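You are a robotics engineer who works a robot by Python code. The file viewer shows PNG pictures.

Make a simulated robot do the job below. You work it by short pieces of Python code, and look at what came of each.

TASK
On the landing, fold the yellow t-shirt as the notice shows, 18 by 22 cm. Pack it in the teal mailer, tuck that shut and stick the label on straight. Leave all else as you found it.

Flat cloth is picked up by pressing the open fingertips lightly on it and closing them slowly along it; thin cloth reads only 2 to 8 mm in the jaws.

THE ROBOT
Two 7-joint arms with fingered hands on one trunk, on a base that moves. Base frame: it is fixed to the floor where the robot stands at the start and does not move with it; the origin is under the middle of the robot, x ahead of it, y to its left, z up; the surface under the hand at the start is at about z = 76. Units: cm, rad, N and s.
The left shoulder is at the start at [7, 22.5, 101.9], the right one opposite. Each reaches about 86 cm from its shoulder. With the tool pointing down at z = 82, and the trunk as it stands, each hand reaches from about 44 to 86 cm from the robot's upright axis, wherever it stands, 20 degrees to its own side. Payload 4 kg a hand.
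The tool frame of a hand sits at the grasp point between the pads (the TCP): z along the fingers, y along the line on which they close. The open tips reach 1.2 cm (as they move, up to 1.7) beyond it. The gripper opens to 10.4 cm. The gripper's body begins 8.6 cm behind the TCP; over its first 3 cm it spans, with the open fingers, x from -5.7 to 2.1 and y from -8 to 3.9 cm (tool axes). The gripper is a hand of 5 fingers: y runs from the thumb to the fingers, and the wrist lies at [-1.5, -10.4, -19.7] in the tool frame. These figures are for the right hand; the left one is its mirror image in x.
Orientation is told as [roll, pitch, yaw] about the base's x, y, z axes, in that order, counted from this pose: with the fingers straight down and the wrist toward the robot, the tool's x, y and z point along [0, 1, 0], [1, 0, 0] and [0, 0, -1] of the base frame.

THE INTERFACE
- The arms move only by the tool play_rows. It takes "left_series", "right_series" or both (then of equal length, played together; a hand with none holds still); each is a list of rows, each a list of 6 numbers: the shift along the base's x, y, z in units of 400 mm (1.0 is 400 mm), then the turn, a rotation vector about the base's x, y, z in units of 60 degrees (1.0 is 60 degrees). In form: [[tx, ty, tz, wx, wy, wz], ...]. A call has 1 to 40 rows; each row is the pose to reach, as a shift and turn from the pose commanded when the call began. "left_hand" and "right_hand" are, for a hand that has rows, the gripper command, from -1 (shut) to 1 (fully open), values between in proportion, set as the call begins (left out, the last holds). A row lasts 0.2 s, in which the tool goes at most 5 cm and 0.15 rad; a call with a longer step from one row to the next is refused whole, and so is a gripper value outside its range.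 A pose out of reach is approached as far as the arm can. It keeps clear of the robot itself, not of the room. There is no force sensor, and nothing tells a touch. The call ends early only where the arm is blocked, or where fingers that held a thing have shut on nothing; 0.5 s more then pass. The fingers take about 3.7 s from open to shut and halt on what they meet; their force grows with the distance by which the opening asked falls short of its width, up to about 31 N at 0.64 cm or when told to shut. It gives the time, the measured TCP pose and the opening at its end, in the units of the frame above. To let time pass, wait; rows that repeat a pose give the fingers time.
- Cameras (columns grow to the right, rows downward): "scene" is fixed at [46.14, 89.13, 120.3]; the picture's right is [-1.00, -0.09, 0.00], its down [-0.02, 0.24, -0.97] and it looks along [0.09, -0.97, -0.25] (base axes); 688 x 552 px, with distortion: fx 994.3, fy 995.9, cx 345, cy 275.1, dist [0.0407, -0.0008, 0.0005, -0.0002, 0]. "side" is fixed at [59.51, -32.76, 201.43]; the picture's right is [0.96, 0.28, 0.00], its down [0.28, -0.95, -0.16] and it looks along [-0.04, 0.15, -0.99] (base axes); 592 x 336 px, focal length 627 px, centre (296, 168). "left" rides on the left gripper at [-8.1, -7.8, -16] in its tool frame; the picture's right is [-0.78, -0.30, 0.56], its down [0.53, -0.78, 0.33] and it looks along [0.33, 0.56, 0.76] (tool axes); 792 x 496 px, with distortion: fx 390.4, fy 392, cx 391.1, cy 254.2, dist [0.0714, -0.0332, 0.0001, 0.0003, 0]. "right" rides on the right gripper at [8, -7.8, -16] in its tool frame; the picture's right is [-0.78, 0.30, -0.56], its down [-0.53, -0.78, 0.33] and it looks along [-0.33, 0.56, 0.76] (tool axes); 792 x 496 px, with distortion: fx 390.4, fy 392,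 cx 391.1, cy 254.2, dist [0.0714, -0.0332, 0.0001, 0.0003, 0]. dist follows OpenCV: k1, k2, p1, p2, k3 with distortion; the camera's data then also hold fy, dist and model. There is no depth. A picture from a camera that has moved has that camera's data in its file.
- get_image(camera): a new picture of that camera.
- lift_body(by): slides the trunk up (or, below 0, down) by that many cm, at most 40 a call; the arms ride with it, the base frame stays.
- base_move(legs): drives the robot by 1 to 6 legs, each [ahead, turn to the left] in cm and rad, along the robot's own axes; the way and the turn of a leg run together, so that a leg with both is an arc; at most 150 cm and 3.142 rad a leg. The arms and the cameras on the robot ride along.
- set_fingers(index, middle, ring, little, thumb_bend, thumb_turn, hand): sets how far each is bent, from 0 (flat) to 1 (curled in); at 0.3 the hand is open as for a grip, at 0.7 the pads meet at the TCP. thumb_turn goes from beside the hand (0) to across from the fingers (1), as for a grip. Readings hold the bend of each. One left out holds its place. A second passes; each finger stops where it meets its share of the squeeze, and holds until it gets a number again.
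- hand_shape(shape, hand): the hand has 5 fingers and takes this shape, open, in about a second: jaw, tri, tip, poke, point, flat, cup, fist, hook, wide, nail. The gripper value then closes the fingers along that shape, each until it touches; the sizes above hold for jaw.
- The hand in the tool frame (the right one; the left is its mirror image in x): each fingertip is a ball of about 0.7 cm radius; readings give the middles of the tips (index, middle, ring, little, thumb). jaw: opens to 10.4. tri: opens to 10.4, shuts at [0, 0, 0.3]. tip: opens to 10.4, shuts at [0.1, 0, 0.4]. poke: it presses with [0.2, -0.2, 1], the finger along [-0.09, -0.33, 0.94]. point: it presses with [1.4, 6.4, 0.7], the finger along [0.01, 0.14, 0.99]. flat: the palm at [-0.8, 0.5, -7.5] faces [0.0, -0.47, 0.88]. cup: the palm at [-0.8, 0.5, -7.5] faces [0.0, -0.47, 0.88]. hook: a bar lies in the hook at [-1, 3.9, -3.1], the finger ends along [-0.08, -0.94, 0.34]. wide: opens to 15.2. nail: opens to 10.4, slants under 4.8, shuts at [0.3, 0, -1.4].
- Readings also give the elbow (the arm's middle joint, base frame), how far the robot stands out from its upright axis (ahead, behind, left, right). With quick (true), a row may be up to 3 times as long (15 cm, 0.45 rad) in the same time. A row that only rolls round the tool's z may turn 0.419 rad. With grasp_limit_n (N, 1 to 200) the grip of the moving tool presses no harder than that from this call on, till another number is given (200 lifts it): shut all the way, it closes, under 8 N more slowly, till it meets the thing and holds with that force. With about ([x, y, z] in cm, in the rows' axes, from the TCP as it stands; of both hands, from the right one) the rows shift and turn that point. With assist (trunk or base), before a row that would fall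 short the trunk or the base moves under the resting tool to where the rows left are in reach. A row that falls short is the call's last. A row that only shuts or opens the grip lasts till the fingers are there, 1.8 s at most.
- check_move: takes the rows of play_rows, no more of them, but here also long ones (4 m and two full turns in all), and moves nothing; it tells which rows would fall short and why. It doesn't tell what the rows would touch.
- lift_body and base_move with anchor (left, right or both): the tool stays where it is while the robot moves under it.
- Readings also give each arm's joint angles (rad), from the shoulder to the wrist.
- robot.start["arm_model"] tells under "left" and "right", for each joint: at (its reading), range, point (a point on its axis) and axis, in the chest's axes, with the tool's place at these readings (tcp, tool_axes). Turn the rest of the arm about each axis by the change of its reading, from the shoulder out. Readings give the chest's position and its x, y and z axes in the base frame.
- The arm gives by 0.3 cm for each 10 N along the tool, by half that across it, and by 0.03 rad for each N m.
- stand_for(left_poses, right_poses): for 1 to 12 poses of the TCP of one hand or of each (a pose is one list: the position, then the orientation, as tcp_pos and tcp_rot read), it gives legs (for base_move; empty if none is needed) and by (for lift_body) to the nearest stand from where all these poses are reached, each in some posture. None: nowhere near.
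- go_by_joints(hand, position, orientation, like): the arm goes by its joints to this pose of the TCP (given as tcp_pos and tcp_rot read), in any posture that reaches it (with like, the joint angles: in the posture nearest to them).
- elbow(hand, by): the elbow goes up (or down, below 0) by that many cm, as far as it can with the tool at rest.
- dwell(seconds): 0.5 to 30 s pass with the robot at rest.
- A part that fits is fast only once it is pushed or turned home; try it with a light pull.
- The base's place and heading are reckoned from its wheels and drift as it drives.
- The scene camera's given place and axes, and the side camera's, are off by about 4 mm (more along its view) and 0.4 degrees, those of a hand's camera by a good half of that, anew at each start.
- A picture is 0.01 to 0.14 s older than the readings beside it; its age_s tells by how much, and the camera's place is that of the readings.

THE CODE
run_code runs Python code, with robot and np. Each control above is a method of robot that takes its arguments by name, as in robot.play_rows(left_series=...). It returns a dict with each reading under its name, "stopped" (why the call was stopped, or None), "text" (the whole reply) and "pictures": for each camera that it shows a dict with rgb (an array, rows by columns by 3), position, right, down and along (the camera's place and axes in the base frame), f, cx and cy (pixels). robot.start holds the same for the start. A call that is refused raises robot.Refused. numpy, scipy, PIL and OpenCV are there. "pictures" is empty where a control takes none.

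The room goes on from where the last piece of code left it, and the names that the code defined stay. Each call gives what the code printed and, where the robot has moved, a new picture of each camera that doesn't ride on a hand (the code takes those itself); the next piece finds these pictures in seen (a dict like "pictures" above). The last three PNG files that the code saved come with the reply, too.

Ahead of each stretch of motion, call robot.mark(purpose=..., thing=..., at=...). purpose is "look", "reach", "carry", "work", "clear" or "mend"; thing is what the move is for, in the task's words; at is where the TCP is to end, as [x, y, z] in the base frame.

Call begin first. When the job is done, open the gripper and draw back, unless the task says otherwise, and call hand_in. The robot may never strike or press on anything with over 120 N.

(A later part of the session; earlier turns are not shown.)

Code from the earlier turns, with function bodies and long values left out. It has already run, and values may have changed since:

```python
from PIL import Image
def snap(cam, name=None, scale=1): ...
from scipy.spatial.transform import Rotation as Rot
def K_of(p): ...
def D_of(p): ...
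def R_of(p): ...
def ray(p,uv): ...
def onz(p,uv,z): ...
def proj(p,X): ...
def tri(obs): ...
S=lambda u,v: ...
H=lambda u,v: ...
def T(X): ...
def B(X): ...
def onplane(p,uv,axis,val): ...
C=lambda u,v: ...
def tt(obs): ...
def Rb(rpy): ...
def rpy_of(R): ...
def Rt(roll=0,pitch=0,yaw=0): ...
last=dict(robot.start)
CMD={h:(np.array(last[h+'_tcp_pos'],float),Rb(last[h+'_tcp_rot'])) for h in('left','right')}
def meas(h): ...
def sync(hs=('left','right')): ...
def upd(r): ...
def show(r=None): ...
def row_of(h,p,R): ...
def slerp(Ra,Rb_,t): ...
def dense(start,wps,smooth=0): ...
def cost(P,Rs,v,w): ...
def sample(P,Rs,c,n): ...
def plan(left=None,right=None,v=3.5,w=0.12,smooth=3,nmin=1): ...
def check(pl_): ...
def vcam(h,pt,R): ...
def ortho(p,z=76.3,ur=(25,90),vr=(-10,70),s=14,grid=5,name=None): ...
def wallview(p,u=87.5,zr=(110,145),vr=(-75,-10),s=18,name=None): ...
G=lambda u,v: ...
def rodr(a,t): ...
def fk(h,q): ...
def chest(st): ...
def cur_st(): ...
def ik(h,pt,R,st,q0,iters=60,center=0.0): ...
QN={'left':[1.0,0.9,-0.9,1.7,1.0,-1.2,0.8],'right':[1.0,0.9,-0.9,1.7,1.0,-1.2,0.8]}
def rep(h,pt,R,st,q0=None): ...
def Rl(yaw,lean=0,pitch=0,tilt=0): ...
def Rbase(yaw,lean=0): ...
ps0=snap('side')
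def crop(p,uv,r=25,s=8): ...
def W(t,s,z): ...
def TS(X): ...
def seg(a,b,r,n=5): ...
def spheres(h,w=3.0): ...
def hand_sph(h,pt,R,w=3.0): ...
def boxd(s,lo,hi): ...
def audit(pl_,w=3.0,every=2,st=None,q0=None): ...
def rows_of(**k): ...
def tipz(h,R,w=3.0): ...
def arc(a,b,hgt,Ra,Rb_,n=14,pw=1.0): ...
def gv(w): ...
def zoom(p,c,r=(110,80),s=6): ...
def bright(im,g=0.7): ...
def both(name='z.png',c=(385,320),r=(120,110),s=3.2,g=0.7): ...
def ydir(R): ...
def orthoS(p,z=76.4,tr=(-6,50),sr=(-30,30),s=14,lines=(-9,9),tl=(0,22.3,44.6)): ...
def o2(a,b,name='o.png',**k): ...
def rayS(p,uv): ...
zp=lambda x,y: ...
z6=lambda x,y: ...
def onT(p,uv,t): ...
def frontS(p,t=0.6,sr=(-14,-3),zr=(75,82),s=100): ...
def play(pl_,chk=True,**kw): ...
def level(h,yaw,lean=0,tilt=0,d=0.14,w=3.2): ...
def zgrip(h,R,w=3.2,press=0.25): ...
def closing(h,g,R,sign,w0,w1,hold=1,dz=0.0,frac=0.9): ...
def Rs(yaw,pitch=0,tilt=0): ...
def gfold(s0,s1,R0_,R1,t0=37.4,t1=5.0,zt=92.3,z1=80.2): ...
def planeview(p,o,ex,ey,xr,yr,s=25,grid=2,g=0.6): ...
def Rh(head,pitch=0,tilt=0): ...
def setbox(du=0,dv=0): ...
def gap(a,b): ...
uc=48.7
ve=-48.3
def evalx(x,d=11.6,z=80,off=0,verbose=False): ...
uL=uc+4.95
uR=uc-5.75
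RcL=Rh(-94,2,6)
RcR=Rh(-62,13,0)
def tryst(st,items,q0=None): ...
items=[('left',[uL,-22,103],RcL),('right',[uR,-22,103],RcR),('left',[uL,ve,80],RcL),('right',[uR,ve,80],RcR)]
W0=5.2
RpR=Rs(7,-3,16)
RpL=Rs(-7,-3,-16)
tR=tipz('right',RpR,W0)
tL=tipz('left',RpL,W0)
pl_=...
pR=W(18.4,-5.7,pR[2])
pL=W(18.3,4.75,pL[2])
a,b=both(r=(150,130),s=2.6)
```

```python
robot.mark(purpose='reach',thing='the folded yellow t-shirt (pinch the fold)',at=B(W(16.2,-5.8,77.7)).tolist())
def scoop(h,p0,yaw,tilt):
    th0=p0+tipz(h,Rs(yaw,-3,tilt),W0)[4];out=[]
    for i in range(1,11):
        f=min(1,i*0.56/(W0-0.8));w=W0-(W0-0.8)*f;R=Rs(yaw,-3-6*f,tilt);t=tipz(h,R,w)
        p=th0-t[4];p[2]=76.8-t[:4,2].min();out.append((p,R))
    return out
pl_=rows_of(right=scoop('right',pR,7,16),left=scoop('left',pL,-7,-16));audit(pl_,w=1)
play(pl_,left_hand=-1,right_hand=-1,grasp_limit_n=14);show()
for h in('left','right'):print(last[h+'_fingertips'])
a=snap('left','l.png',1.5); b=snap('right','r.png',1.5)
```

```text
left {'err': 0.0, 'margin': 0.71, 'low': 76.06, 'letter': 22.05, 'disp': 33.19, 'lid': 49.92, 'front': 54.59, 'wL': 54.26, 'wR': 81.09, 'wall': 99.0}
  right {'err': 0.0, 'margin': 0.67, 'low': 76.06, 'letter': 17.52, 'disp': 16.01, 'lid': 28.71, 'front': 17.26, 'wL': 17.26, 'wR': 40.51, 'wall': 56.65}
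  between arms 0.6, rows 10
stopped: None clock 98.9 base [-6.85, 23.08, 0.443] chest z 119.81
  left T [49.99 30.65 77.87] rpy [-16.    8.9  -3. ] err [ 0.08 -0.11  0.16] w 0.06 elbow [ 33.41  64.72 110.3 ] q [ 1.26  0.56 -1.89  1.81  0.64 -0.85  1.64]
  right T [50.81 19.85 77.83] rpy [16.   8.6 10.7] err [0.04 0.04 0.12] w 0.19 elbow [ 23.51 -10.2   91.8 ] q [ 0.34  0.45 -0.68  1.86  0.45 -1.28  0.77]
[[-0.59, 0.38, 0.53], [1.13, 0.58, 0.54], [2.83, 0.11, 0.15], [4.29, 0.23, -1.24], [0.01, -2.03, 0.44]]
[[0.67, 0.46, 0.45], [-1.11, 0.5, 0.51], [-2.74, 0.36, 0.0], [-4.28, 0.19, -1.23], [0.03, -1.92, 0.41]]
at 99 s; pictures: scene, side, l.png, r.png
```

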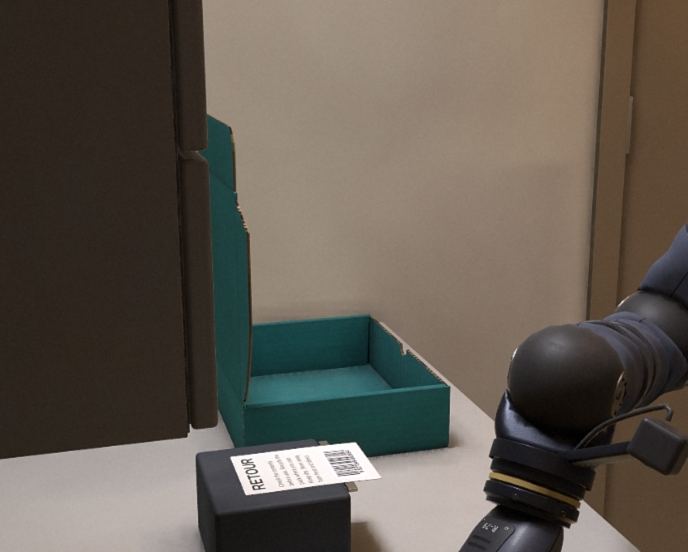

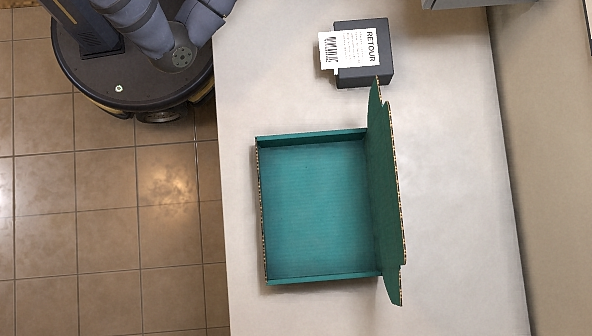

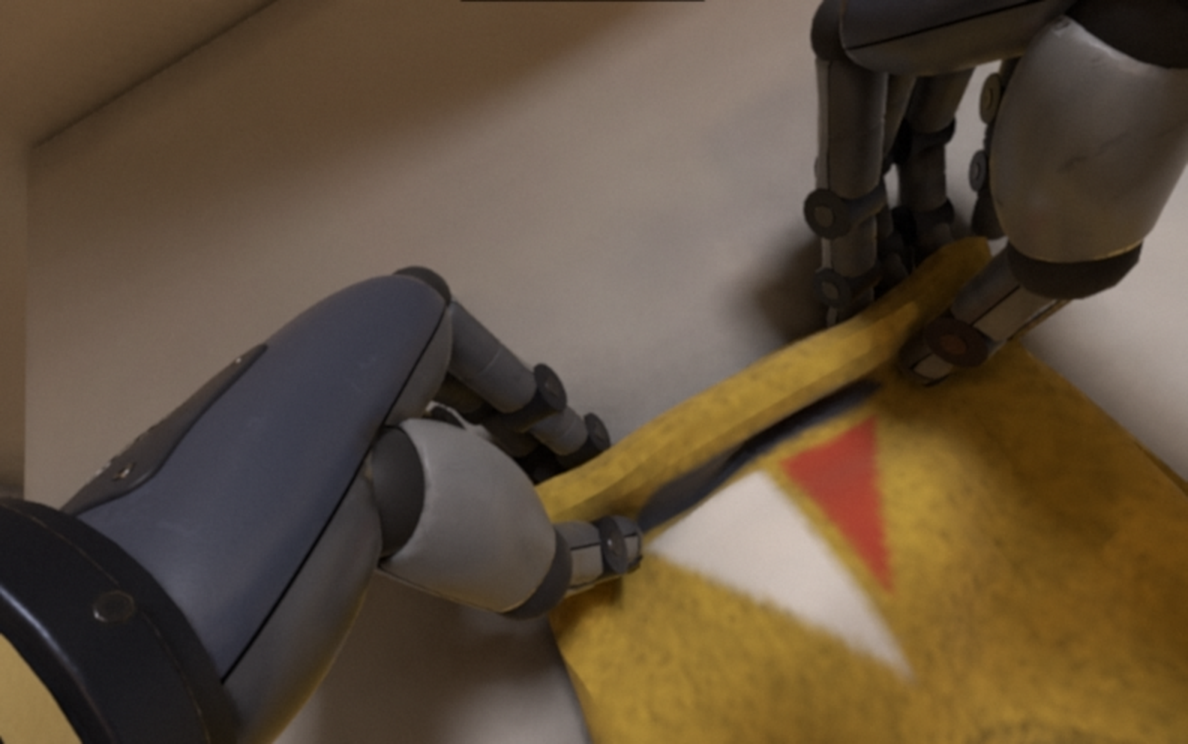

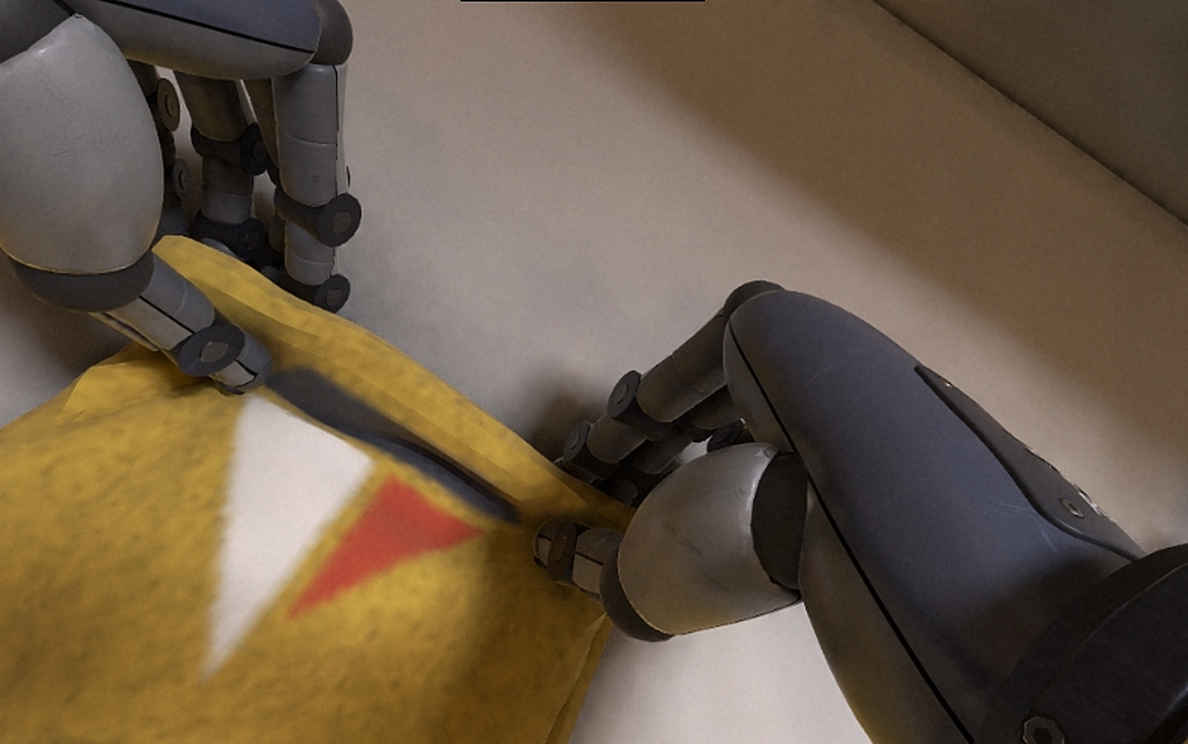

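```python
pR=T(CMD['right'][0]);pL=T(CMD['left'][0]);tR=TS(pR);tL=TS(pL);print(tR,tL)
robot.mark(purpose='carry',thing='the folded yellow t-shirt',at=B(W(15,tR[1],102)).tolist())
wp=lambda s,yaw,til:[(W(15.2,s,81),Rs(yaw,-6,til)),(W(12.5,s,88),Rs(yaw,0,til)),(W(13,s,95),Rs(yaw,2,til)),(W(15,s,102),Rs(yaw,2,til))]
pl_=plan(right=wp(tR[1],8,16),left=wp(tL[1],-8,-16),smooth=3,v=1.9);audit(pl_,w=1)
play(pl_);show()
for h in('left','right'):print(last[h+'_fingertips'])
a=snap('left','l.png',1.5); b=snap('right','r.png',1.5)
```

```text
[16.24 -5.97] [16.14  5.02]
  left {'err': 0.0, 'margin': 0.25, 'low': 77.81, 'letter': 18.99, 'disp': 33.81, 'lid': 50.33, 'front': 55.1, 'wL': 54.89, 'wR': 81.53, 'wall': 99.0}
  right {'err': 0.0, 'margin': 0.2, 'low': 77.8, 'letter': 13.29, 'disp': 16.94, 'lid': 20.23, 'front': 16.15, 'wL': 16.15, 'wR': 38.04, 'wall': 51.93}
  between arms 0.9, rows 14
stopped: None clock 103.1 base [-6.85, 23.08, 0.443] chest z 119.78
  left T [ 48.82  30.62 102.02] rpy [-16.2  -1.6  -4. ] err [ 0.04 -0.06  0.02] w 0.0 elbow [ 32.04  68.68 121.9 ] q [ 1.66  0.7  -1.65  2.22  0.95 -1.17  1.61]
  right T [ 49.5   19.72 101.98] rpy [16.2 -1.9 11.9] err [-0.04 -0.   -0.02] w 0.0 elbow [32.52 -9.05 97.3 ] q [ 0.69  0.42 -0.53  2.28  0.65 -1.81  0.91]
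[[-0.63, 0.33, 0.35], [1.1, 0.3, 0.53], [2.83, 0.07, -0.03], [4.29, 0.23, -1.24], [-0.13, -1.64, 0.52]]
[[0.87, 0.55, 0.53], [-1.15, 0.39, 0.5], [-2.65, 0.14, 0.01], [-4.28, 0.19, -1.23], [0.14, -1.46, 0.36]]
at 104 s; pictures: scene, side, l.png, r.png
```

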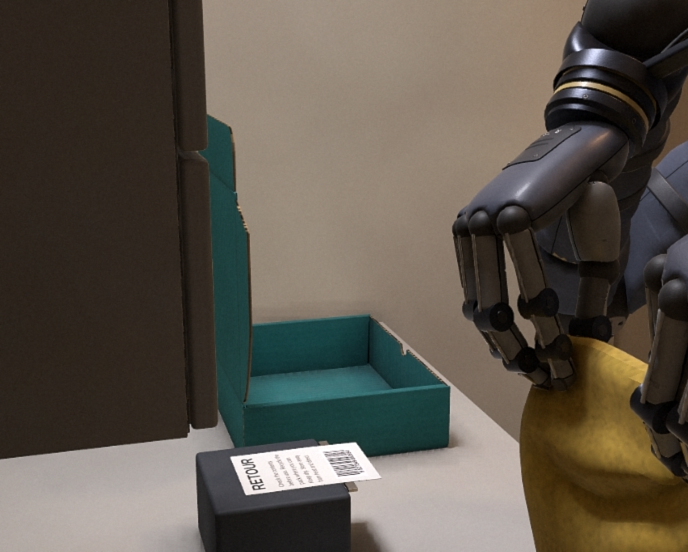

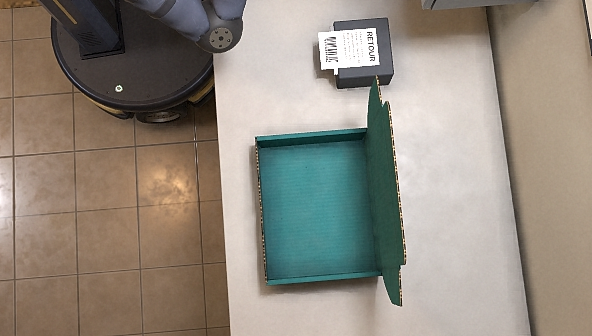

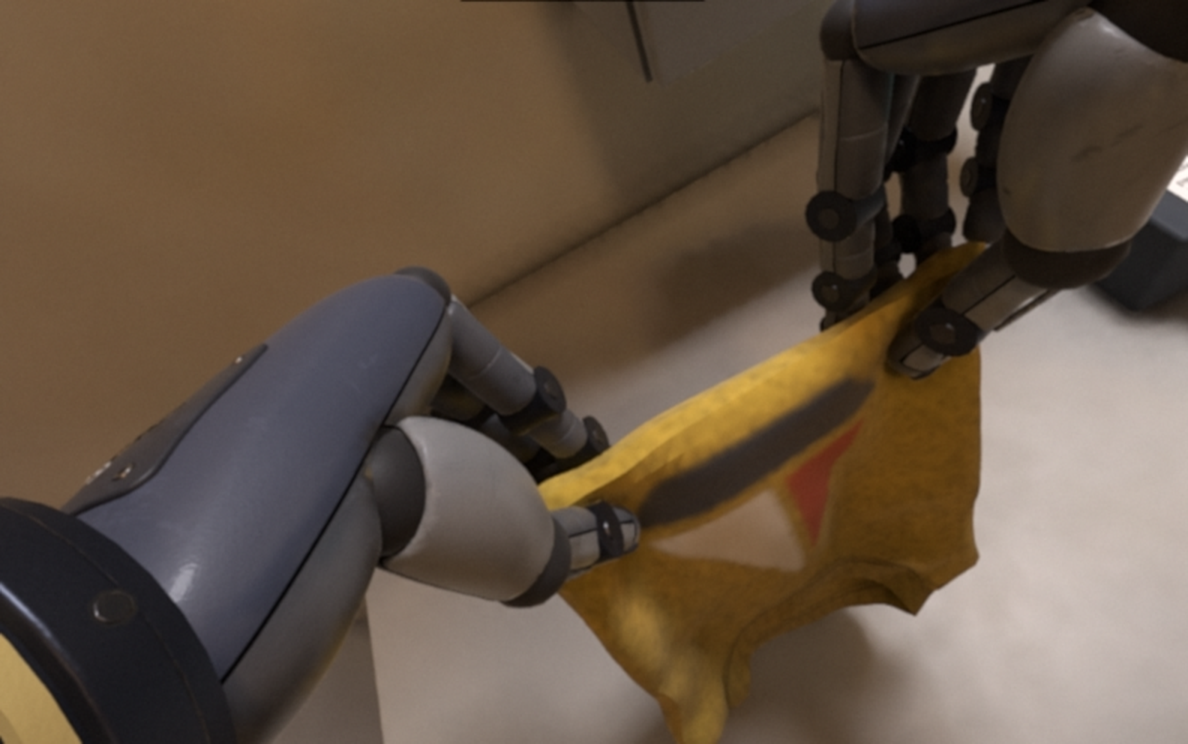

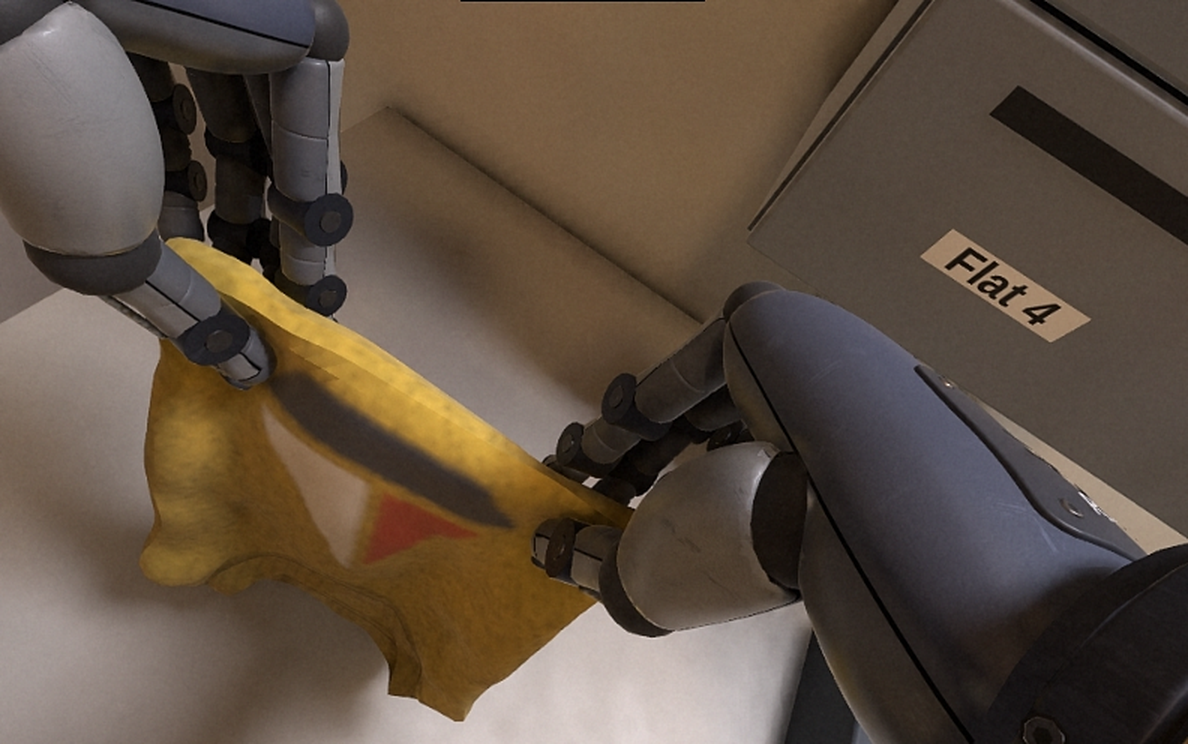

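```python
for nm,ua,ub in(('shoulderR',(978,563),(462,721)),('neckR',(917,614),(389,695))):
    X,e=tt([(a,H(*ua)),(b,H(*ub))]);print(nm,TS(X),X[2],e)
robot.mark(purpose='carry',thing='the folded yellow t-shirt',at=B([35,-32,102]).tolist())
r=upd(robot.base_move(legs=[[0,-1.632],[22.3,0],[0,0.752]]));sync();show();print(cur_st())
for h in('left','right'):print(last[h+'_fingertips'])
a=snap('left','l.png',1.5); b=snap('right','r.png',1.5);sd=snap('side','s.png',2.2);sc=snap('scene')
a10,b10=a,b
```

```text
shoulderR [ 9.73 -8.18] 84.76054857404144 [0.03 0.03]
neckR [ 9.17 -4.39] 84.19767300376554 [0. 0.]
stopped: None clock 111.5 base [1.55, 2.77, -0.431] chest z 119.78
  left T [ 37.36 -30.01 101.98] rpy [-16.2  -1.6 -54.5] err [0. 0. 0.] w 0.0 elbow [ 56.04   7.3  121.8 ] q [ 1.65  0.7  -1.64  2.22  0.95 -1.17  1.61]
  right T [ 29.34 -37.48 101.95] rpy [ 16.2  -2.  -38.5] err [0. 0. 0.] w 0.0 elbow [ -3.62 -42.63  97.3 ] q [ 0.69  0.43 -0.52  2.28  0.65 -1.81  0.91]
(np.float64(2.3782354946037065), np.float64(1.6471174615694728), np.float64(-45.69448097013848), np.float64(119.78))
[[-0.63, 0.33, 0.35], [0.95, 0.21, 0.41], [2.78, -0.01, -0.03], [4.29, 0.23, -1.24], [-0.23, -1.48, 0.44]]
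[[0.87, 0.55, 0.53], [-1.12, 0.36, 0.55], [-2.65, 0.14, 0.01], [-4.28, 0.19, -1.23], [-0.06, -1.47, 0.42]]
at 112 s; pictures: scene, side, l.png, r.png, s.png
```

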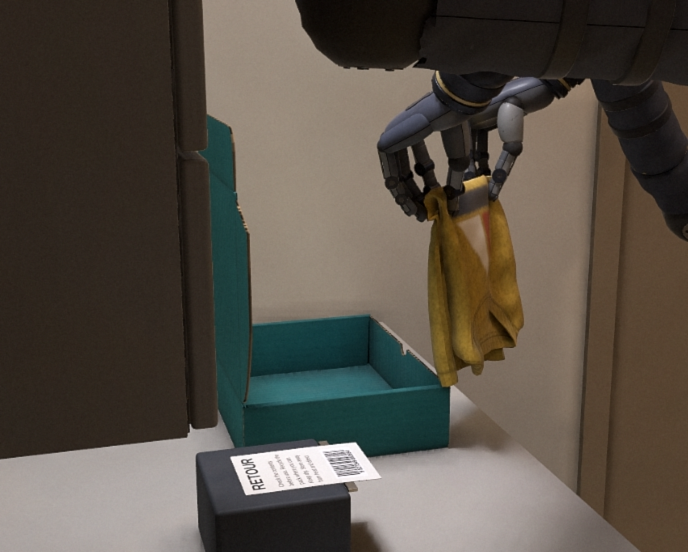

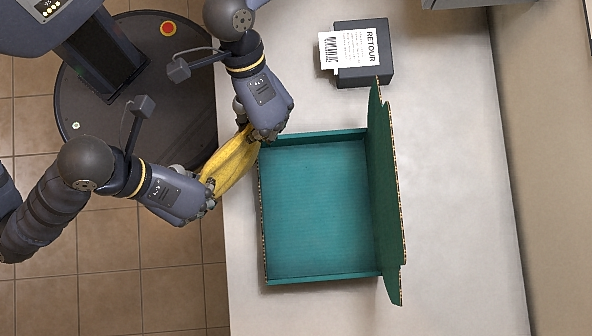

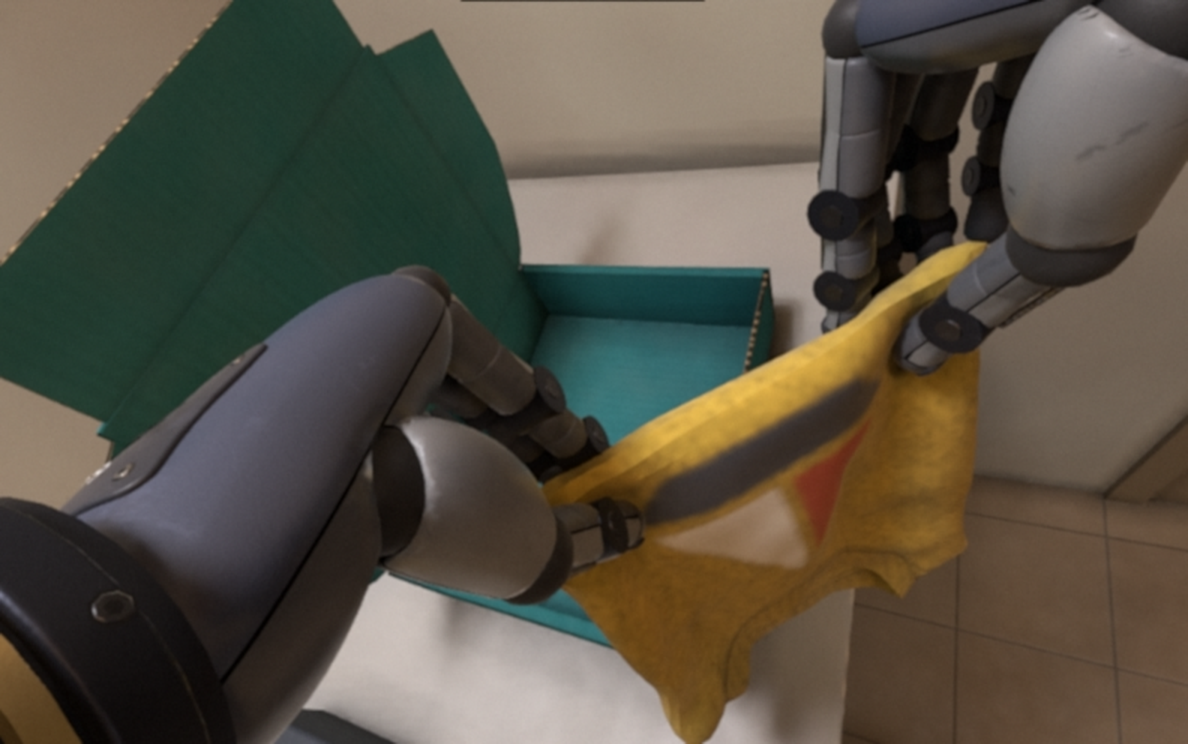

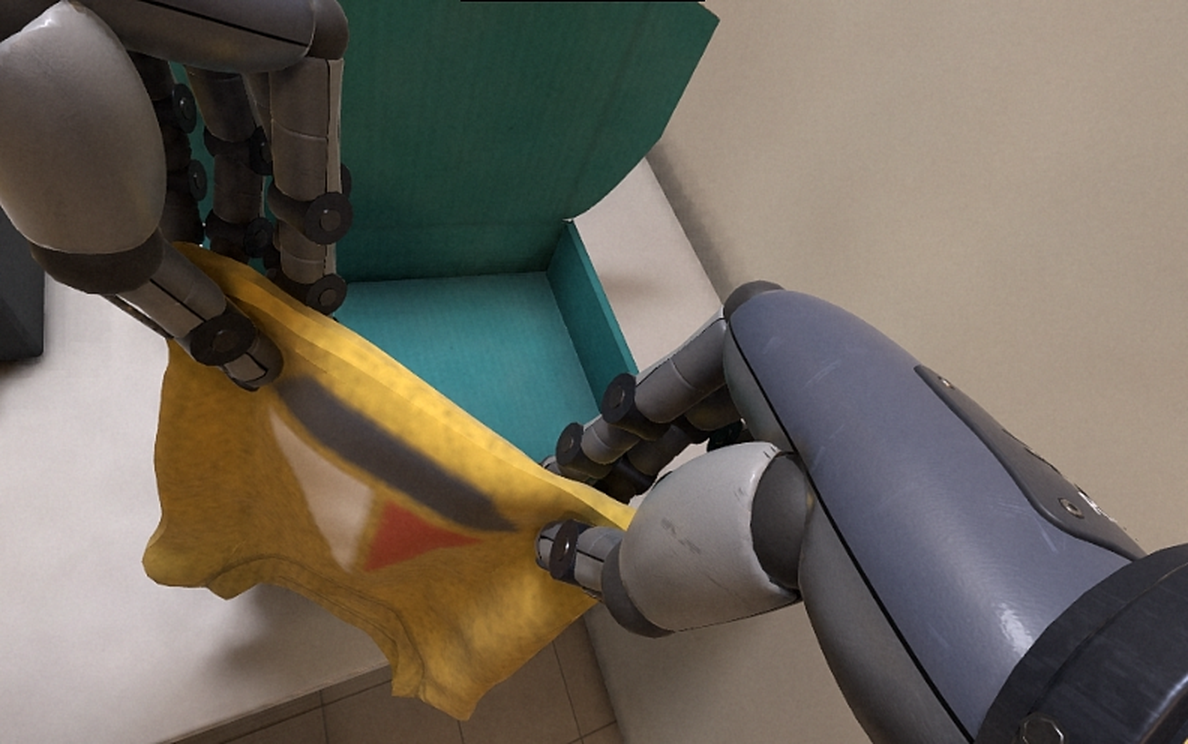

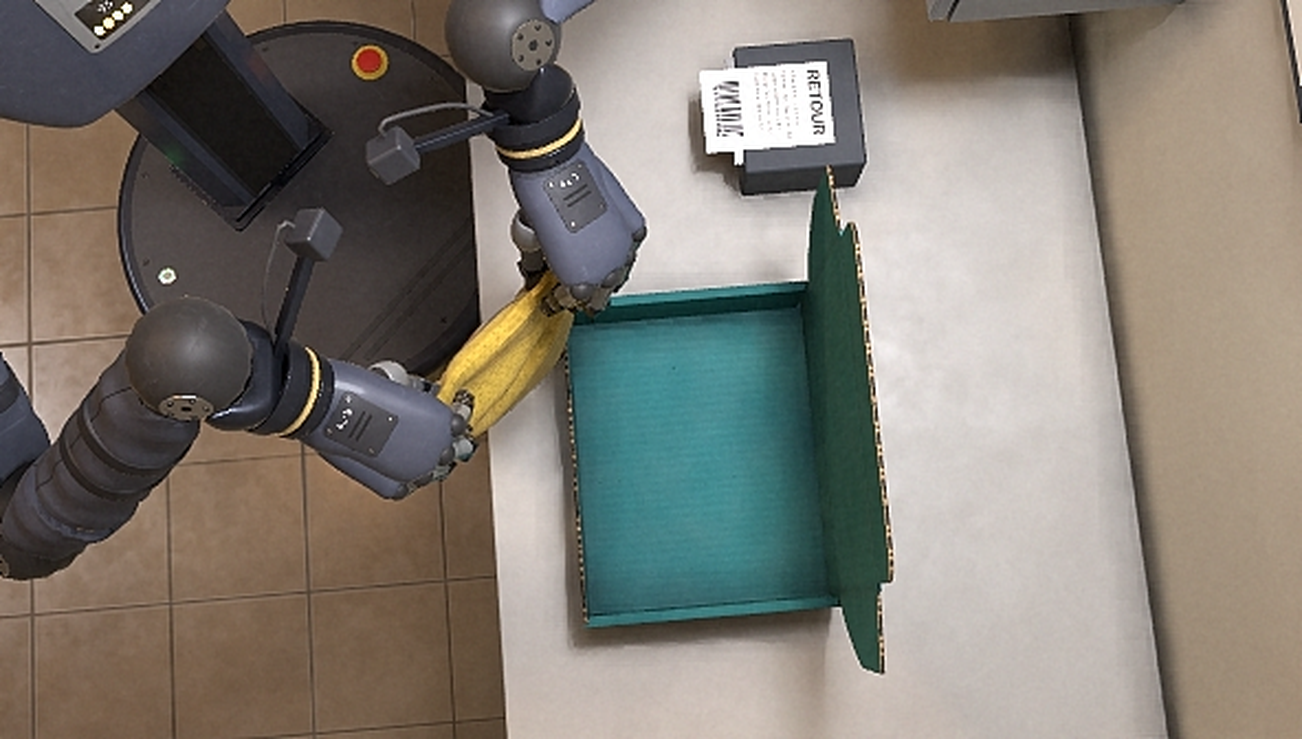

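```python
show()
print('back right top',tt([(a10,H(521,265)),(b10,H(573,221))]),onplane(a10,[H(521,265)],2,83),onplane(b10,[H(573,221)],2,83))
print('floor corner',tt([(a10,H(549,314)),(b10,H(547,270))]))
print('wingR top',tt([(a10,H(432,30)),(b10,H(719,19))]))
print('front right top',onplane(a10,[H(768,268)],2,83))
print('front wall top',onplane(a10,[H(765,275),H(747,370)],2,83))
print('left wall outer bottom',onplane(a10,[H(440,595),H(610,648)],2,76.05))
print('back floor line',onplane(b10,[H(350,281),H(547,270)],2,76.35))
print('table edge',onplane(a10,[H(855,590),H(841,743)],2,76.05),onplane(b10,[H(135,743),H(385,665)],2,76.05))
print('lid crease L',onplane(a10,[H(98,434)],0,59.4))
for nm,ua,ub in(('shoulderR',(966,548),(467,720)),('neckR',(903,598),(392,696)),('shoulderL',(697,742),(148,560))):
    X,e=tt([(a10,H(*ua)),(b10,H(*ub))]);print(nm,X,e)
Image.fromarray(bright(zoom(sc,(470,280),(110,125),4),0.6)).save('z.png')
d=np.abs(sd['rgb'].astype(int)-ps0['rgb'].astype(int)).sum(2);Image.fromarray(np.clip(d*2,0,255).astype(np.uint8)[100:320,230:430]).resize((800,880)).save('z2.png')
```

```text
stopped: None clock 111.5 base [1.55, 2.77, -0.431] chest z 119.78
  left T [ 37.36 -30.01 101.98] rpy [-16.2  -1.6 -54.5] err [0. 0. 0.] w 0.0 elbow [ 56.04   7.3  121.8 ] q [ 1.65  0.7  -1.64  2.22  0.95 -1.17  1.61]
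  right T [ 29.34 -37.48 101.95] rpy [ 16.2  -2.  -38.5] err [0. 0. 0.] w 0.0 elbow [ -3.62 -42.63  97.3 ] q [ 0.69  0.43 -0.52  2.28  0.65 -1.81  0.91]
back right top (array([ 60.99, -56.35,  80.71]), array([0.15, 0.15])) [ 59.3  -54.65  83.  ] [ 58.68 -54.63  83.  ]
floor corner (array([ 60.29, -55.23,  74.31]), array([0.1, 0.1]))
wingR top (array([ 59.83, -60.27, 101.09]), array([0., 0.]))
front right top [ 37.4  -54.78  83.  ]
front wall top [[ 37.5  -54.12  83.  ]
 [ 37.33 -45.84  83.  ]]
left wall outer bottom [[ 59.2  -26.43  76.05]
 [ 44.21 -26.54  76.05]]
back floor line [[ 58.66 -35.67  76.35]
 [ 58.59 -53.99  76.35]]
table edge [[ 29.33 -34.34  76.05]
 [ 29.35 -25.67  76.05]] [[ 29.18 -20.17  76.05]
 [ 28.61 -32.73  76.05]]
lid crease L [ 59.4  -27.73 104.21]
shoulderR [ 24.39 -35.7   84.24] [0.38 0.38]
neckR [ 26.84 -32.56  83.72] [0.51 0.51]
shoulderL [ 35.12 -23.53  87.92] [0.17 0.17]
at 112 s; pictures: z.png, z2.png
```

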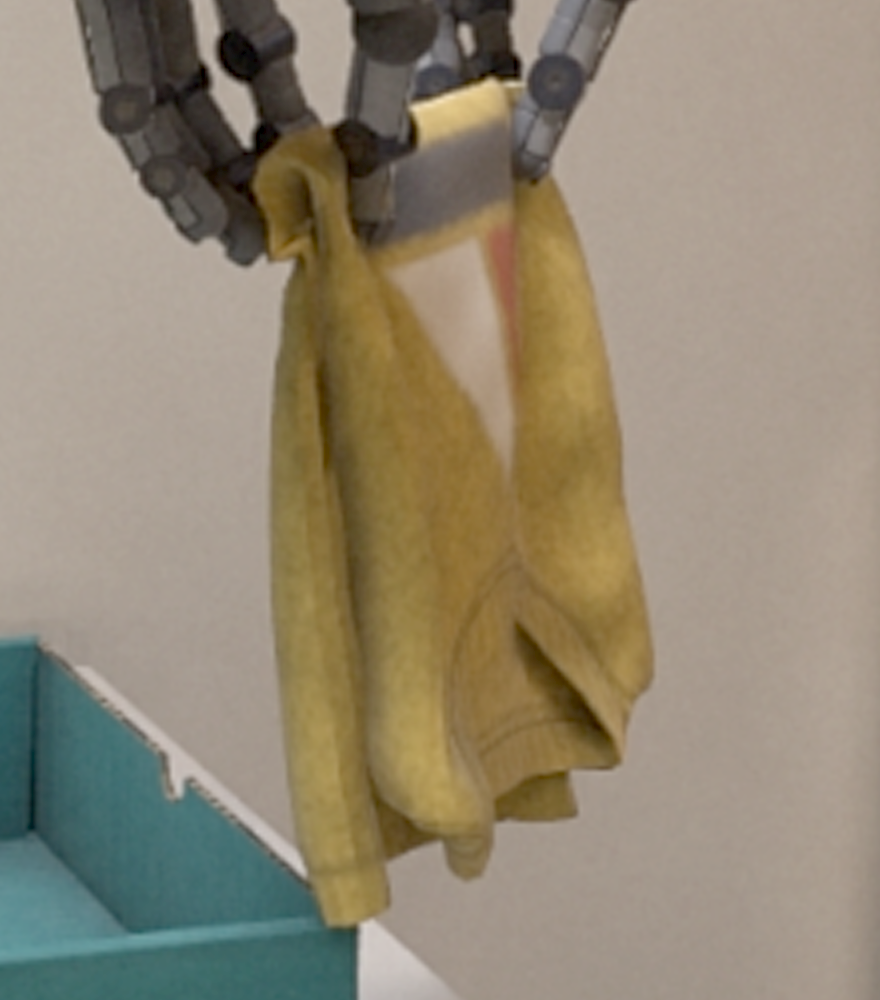

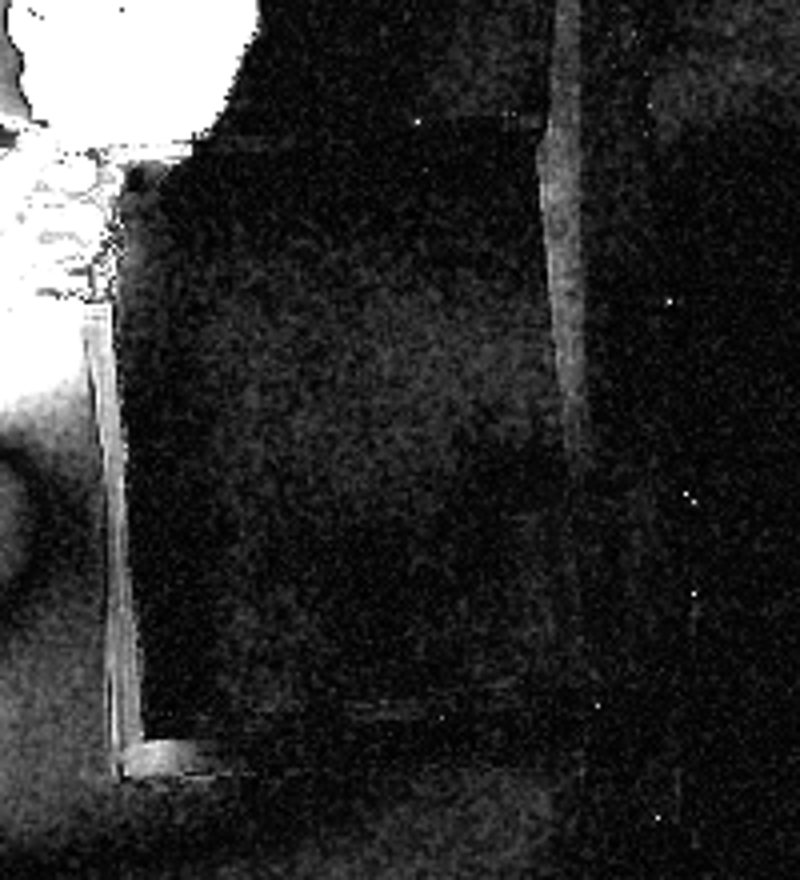

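```python
setbox(-0.35,-0.3)
pL=T(CMD['left'][0]);pR=T(CMD['right'][0]);c0=(pL+pR)/2;hd0=np.degrees(np.arctan2(*(pL-pR)[[1,0]]))-90;D=np.linalg.norm(pL-pR);print(c0,hd0,D)
def pair(c,hd,l,r_):
    e=np.array([-np.sin(np.radians(hd)),np.cos(np.radians(hd)),0])*D/2
    return (np.array(c)+e,Rh(hd-l[0],l[1],l[2])),(np.array(c)-e,Rh(hd+r_[0],r_[1],r_[2]))
l0,r0=np.array([8,2,-16.]),np.array([8,2,16.]);l1,r1=np.array([5,-3,7.]),np.array([31,10,0.])
UC=47.9
seq=[]
for f in np.linspace(0,1,9)[1:]:
    c=c0+(np.array([UC,-24.2,103.3])-c0)*f;c[2]=min(103.3,102+4*f)
    fr_=min(1,1.5*f);rr=r0+(r1-r0)*np.array([fr_,fr_,f**2]);ll=l0+(l1-l0)*f**1.3
    seq.append(pair(c,hd0+(-90-hd0)*f,ll,rr))
seq.append(pair([UC,-24.6,98.5],-90,l1,r1))
P1=plan(left=[s[0] for s in seq],right=[s[1] for s in seq],v=2.0,w=0.08,smooth=1.5)
q=audit(P1,w=1,every=1);r=check(P1)
seq2=[pair([UC,v_,z_],-90,l1,r1) for v_,z_ in[(-26.5,96),(-30,94.6),(-33.5,92.8),(-37,89.8),(-40.5,86.2),(-44,83.0),(-47.3,80.3)]]
Pall=plan(left=[s[0] for s in seq+seq2],right=[s[1] for s in seq+seq2],v=2.0,w=0.08,smooth=1.5)
audit(Pall,w=1,every=1);r=check(Pall)
print('spacing',[round(float(np.linalg.norm(a_[0]-b_[0])),1) for a_,b_ in zip(Pall['left'],Pall['right'])])
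```

```text
[ 33.35 -33.75 101.97] -47.027407664310296 10.961728878238143
  left {'err': 0.0, 'margin': 0.32, 'low': 97.25, 'letter': 6.83, 'disp': 15.59, 'lid': 0.86, 'front': 18.21, 'wL': 14.26, 'wR': 29.2, 'wall': 39.52}
  right {'err': 0.0, 'margin': 0.23, 'low': 95.95, 'letter': 22.04, 'disp': 17.91, 'lid': 13.33, 'front': 15.06, 'wL': 14.53, 'wR': 24.28, 'wall': 18.65}
  between arms 0.6, rows 13
13 rows: every row is in reach
left fingertips at the last pose, as now bent (base frame): [[58.3, -4.3, 98.0], [59.8, -3.6, 98.1], [61.4, -3.0, 98.8], [62.7, -2.9, 100.2], [58.0, -2.4, 98.1]]
right fingertips at the last pose, as now bent (base frame): [[49.4, -7.3, 98.1], [48.1, -8.9, 98.0], [46.8, -9.9, 98.6], [45.8, -11.1, 99.8], [47.3, -6.8, 97.9]]
  left {'err': 0.0, 'margin': 0.32, 'low': 79.05, 'letter': 6.83, 'disp': 14.79, 'lid': 0.86, 'front': 12.46, 'wL': 9.78, 'wR': 1.47, 'wall': 20.18}
  right {'err': 0.0, 'margin': 0.23, 'low': 79.07, 'letter': 22.04, 'disp': 17.2, 'lid': 12.74, 'front': 0.79, 'wL': 9.73, 'wR': 1.9, 'wall': 18.71}
  between arms 0.5, rows 28
28 rows: every row is in reach
left fingertips at the last pose, as now bent (base frame): [[66.4, -25.4, 79.8], [67.9, -24.8, 79.9], [69.5, -24.2, 80.6], [70.9, -24.1, 82.0], [66.2, -23.5, 79.9]]
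right fingertips at the last pose, as now bent (base frame): [[57.6, -28.5, 79.9], [56.3, -30.1, 79.8], [55.0, -31.1, 80.4], [53.9, -32.3, 81.6], [55.5, -28.0, 79.7]]
spacing [10.7, 10.6, 10.5, 10.4, 10.3, 10.2, 10.1, 10.2, 10.4, 10.6, 11.0, 11.0, 11.0, 11.0, 11.0, 11.0, 11.0, 11.0, 11.0, 11.0, 11.0, 11.0, 11.0, 11.0, 11.0, 11.0, 11.0, 11.0]
at 112 s; pictures: scene, side
```

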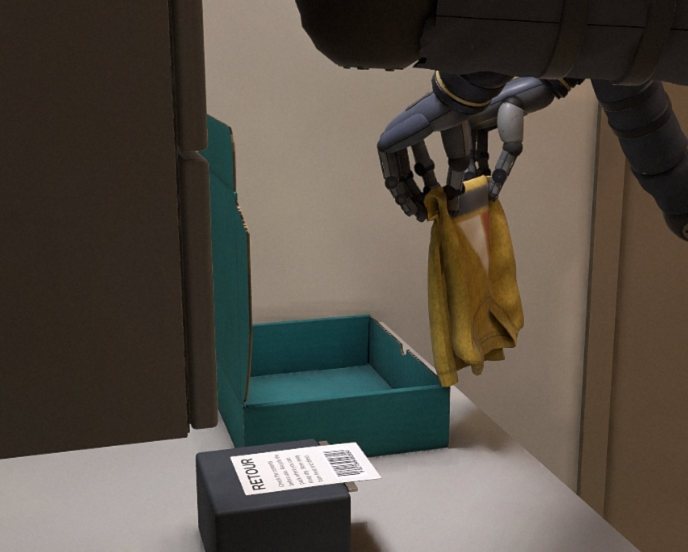

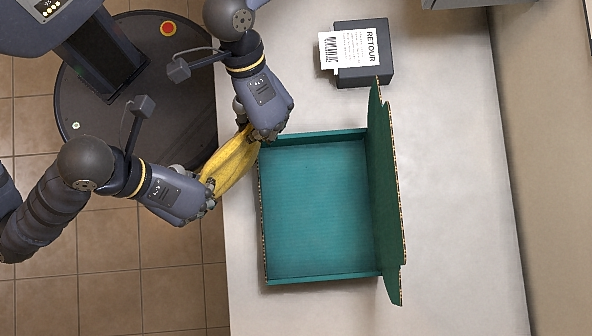

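```python
def plan_sync(pairs,v=2.0,w=0.08,smooth=0,nmin=1):
    "pairs: list of (left(p,R), right(p,R)) in table xyz; common timing"
    cur=[(T(CMD[h][0]),CMD[h][1]) for h in('left','right')];D_=[cur]
    for pr__ in pairs:
        a_=D_[-1];c=max(max(np.linalg.norm(pr__[i][0]-a_[i][0])/v,np.linalg.norm(Rot.from_matrix(pr__[i][1]@a_[i][1].T).as_rotvec())/w) for i in(0,1))
        m=max(1,int(np.ceil(c*10)))
        for k in range(1,m+1):D_.append([(a_[i][0]+(np.array(pr__[i][0])-a_[i][0])*k/m,slerp(a_[i][1],pr__[i][1],k/m)) for i in(0,1)])
    N=len(D_)-1;n=max(nmin,int(np.ceil(N/10)));out={}
    for i,h in enumerate(('left','right')):
        P=np.array([d[i][0] for d in D_]);Q=P.copy()
        for j in range(len(P)):
            k=min(int(smooth*10),j,N-j);Q[j]=P[j-k:j+k+1].mean(0)
        out[h]=[(B(Q[int(round(N*k/n))]),D_[int(round(N*k/n))][i][1]) for k in range(1,n+1)]
    return out
P1=plan_sync(seq[:-1],smooth=0.7);audit(P1,w=1,every=1)
robot.mark(purpose='carry',thing='the folded yellow t-shirt',at=B(seq2[-1][0][0]).tolist())
play(P1);show()
for h in('left','right'):print(last[h+'_fingertips'])
a=snap('left','l.png',1.3);sd=snap('side','s.png',2.2);sc=snap('scene');b=snap('right')
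Image.fromarray(bright(zoom(sc,(360,300),(170,190),2.6),0.6)).save('z.png')
```

```text
left {'err': 0.0, 'margin': 0.32, 'low': 101.0, 'letter': 6.83, 'disp': 19.86, 'lid': 0.86, 'front': 18.23, 'wL': 18.09, 'wR': 29.21, 'wall': 39.53}
  right {'err': 0.0, 'margin': 0.23, 'low': 95.94, 'letter': 22.04, 'disp': 21.67, 'lid': 13.33, 'front': 19.08, 'wL': 19.07, 'wR': 24.21, 'wall': 18.5}
  between arms 0.5, rows 11
stopped: None clock 115.1 base [1.55, 2.77, -0.431] chest z 119.8
  left T [ 53.42 -24.04 103.2 ] rpy [  6.8   2.8 -94.8] err [ 0.04  0.16 -0.1 ] w 0.0 elbow [ 56.1   16.38 123.3 ] q [ 1.75  0.98 -1.69  1.91  1.52 -0.98  0.07]
  right T [ 42.57 -24.18 103.29] rpy [ -0.1 -10.2 -59.4] err [ 0.15  0.02 -0.01] w 0.0 elbow [ 17.34 -39.11 118.2 ] q [ 1.51 -0.09 -1.5   1.77  0.76 -2.01  1.88]
[[-0.63, 0.33, 0.35], [0.95, 0.21, 0.41], [2.78, -0.01, -0.03], [4.29, 0.23, -1.24], [-0.4, -1.52, 0.38]]
[[0.87, 0.55, 0.53], [-1.12, 0.36, 0.55], [-2.65, 0.14, 0.01], [-4.25, 0.17, -1.25], [-0.08, -1.5, 0.33]]
at 116 s; pictures: scene, side, l.png, s.png, z.png
```

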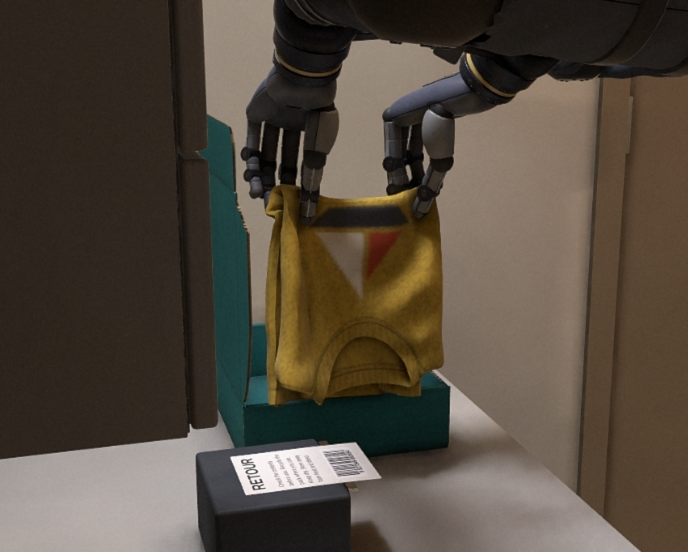

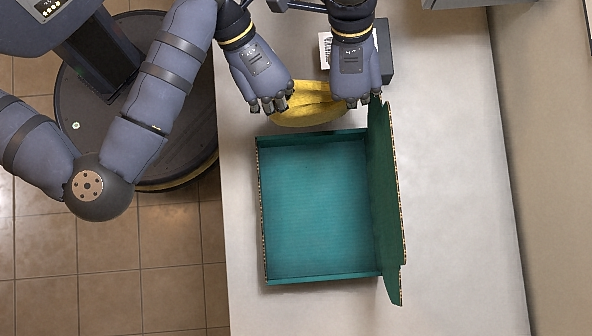

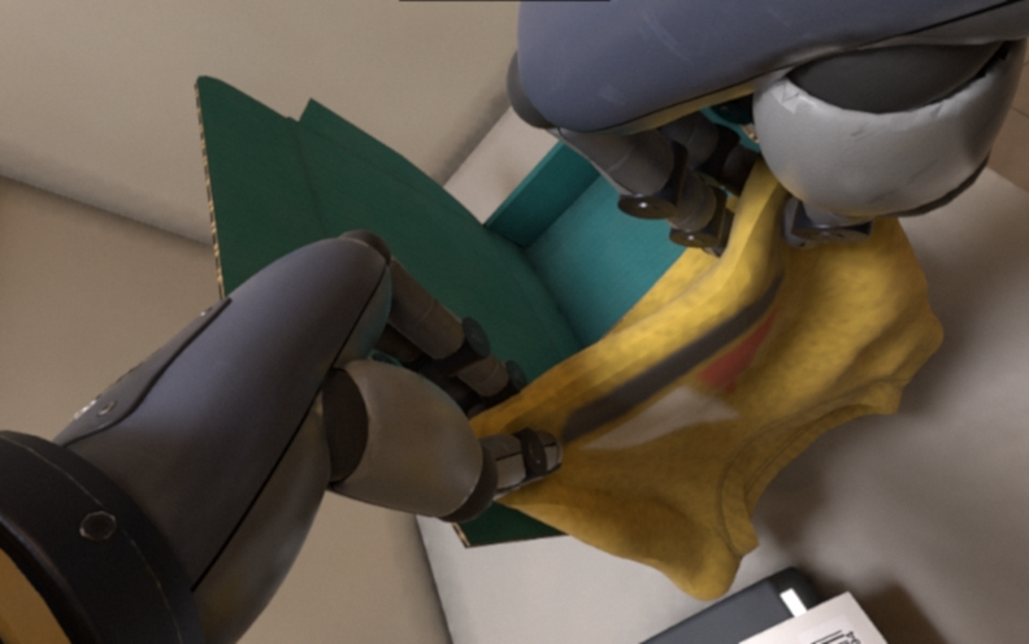

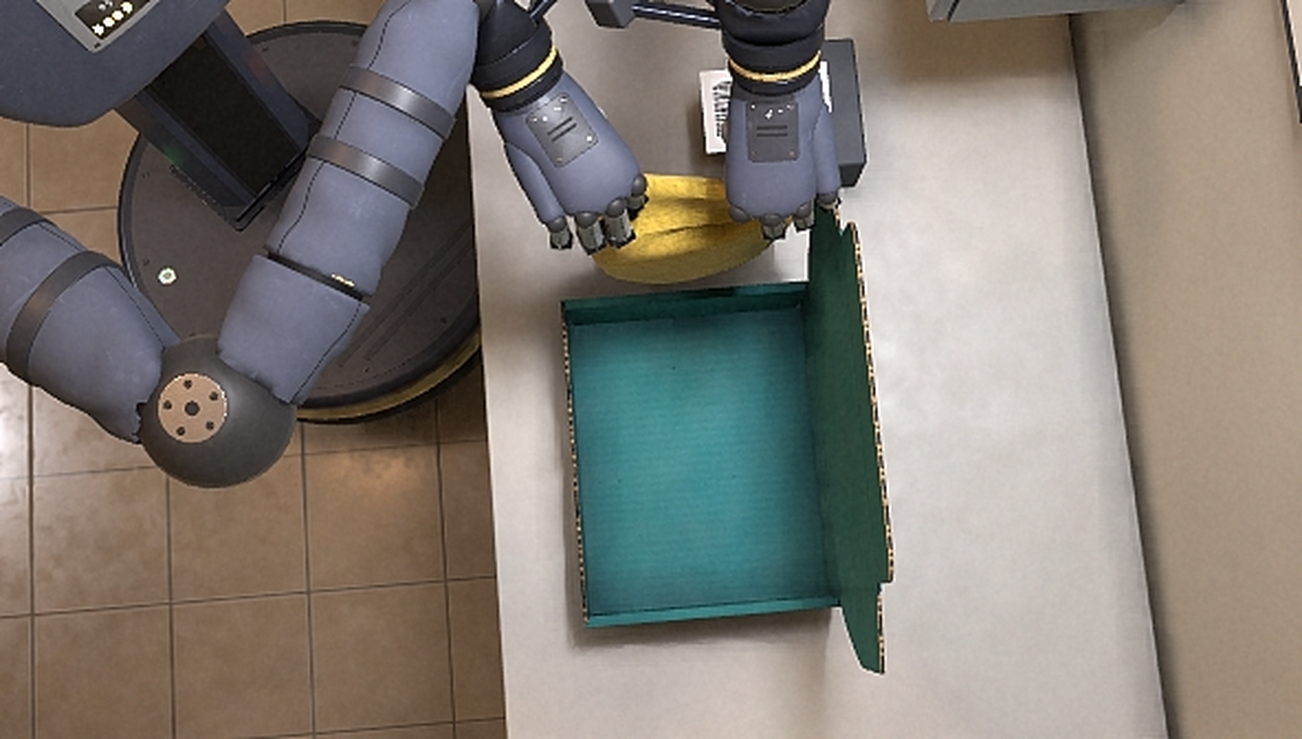

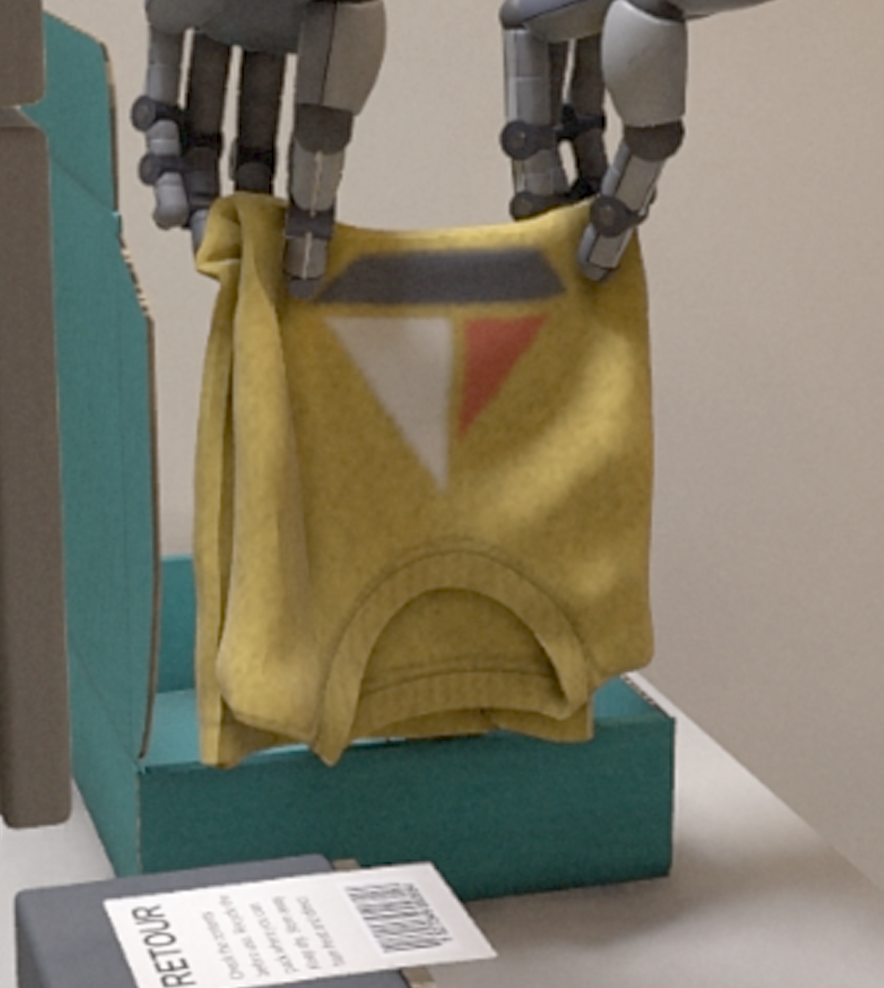

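```python
seq2=[pair([UC,v_,z_],-90,l1,r1) for v_,z_ in[(-24.0,100.5),(-25,97.8),(-27.5,96.0),(-30.5,94.5),(-33.8,92.5),(-37,89.8)]]
P2=plan_sync(seq2,v=1.5,smooth=0.6);audit(P2,w=1,every=1)
play(P2);show()
a=snap('left','l.png',1.3);sd=snap('side','s.png',2.2);sc=snap('scene');b=snap('right')
Image.fromarray(bright(zoom(sc,(360,340),(170,150),2.8),0.6)).save('z.png')
```

```text
left {'err': 0.0, 'margin': 0.61, 'low': 88.55, 'letter': 6.87, 'disp': 15.06, 'lid': 0.86, 'front': 15.52, 'wL': 9.77, 'wR': 15.4, 'wall': 30.48}
  right {'err': 0.0, 'margin': 0.16, 'low': 88.57, 'letter': 22.04, 'disp': 17.49, 'lid': 12.74, 'front': 6.77, 'wL': 9.7, 'wR': 15.25, 'wall': 22.87}
  between arms 0.8, rows 14
stopped: None clock 122.7 base [1.55, 2.77, -0.431] chest z 119.78
  left T [ 53.33 -37.06  89.79] rpy [  6.8   2.9 -94.8] err [-0.05 -0.06 -0.01] w 0.0 elbow [ 54.91   2.7  117.1 ] q [ 1.49  0.56 -1.75  1.44  1.36 -0.76  0.08]
  right T [ 42.49 -37.01  89.85] rpy [  0.1  -9.9 -59.2] err [ 0.07 -0.01  0.05] w 0.0 elbow [ 10.77 -45.05 114.7 ] q [ 1.43  0.18 -1.79  1.7   0.6  -1.57  1.88]
at 124 s; pictures: scene, side, l.png, s.png, z.png
```

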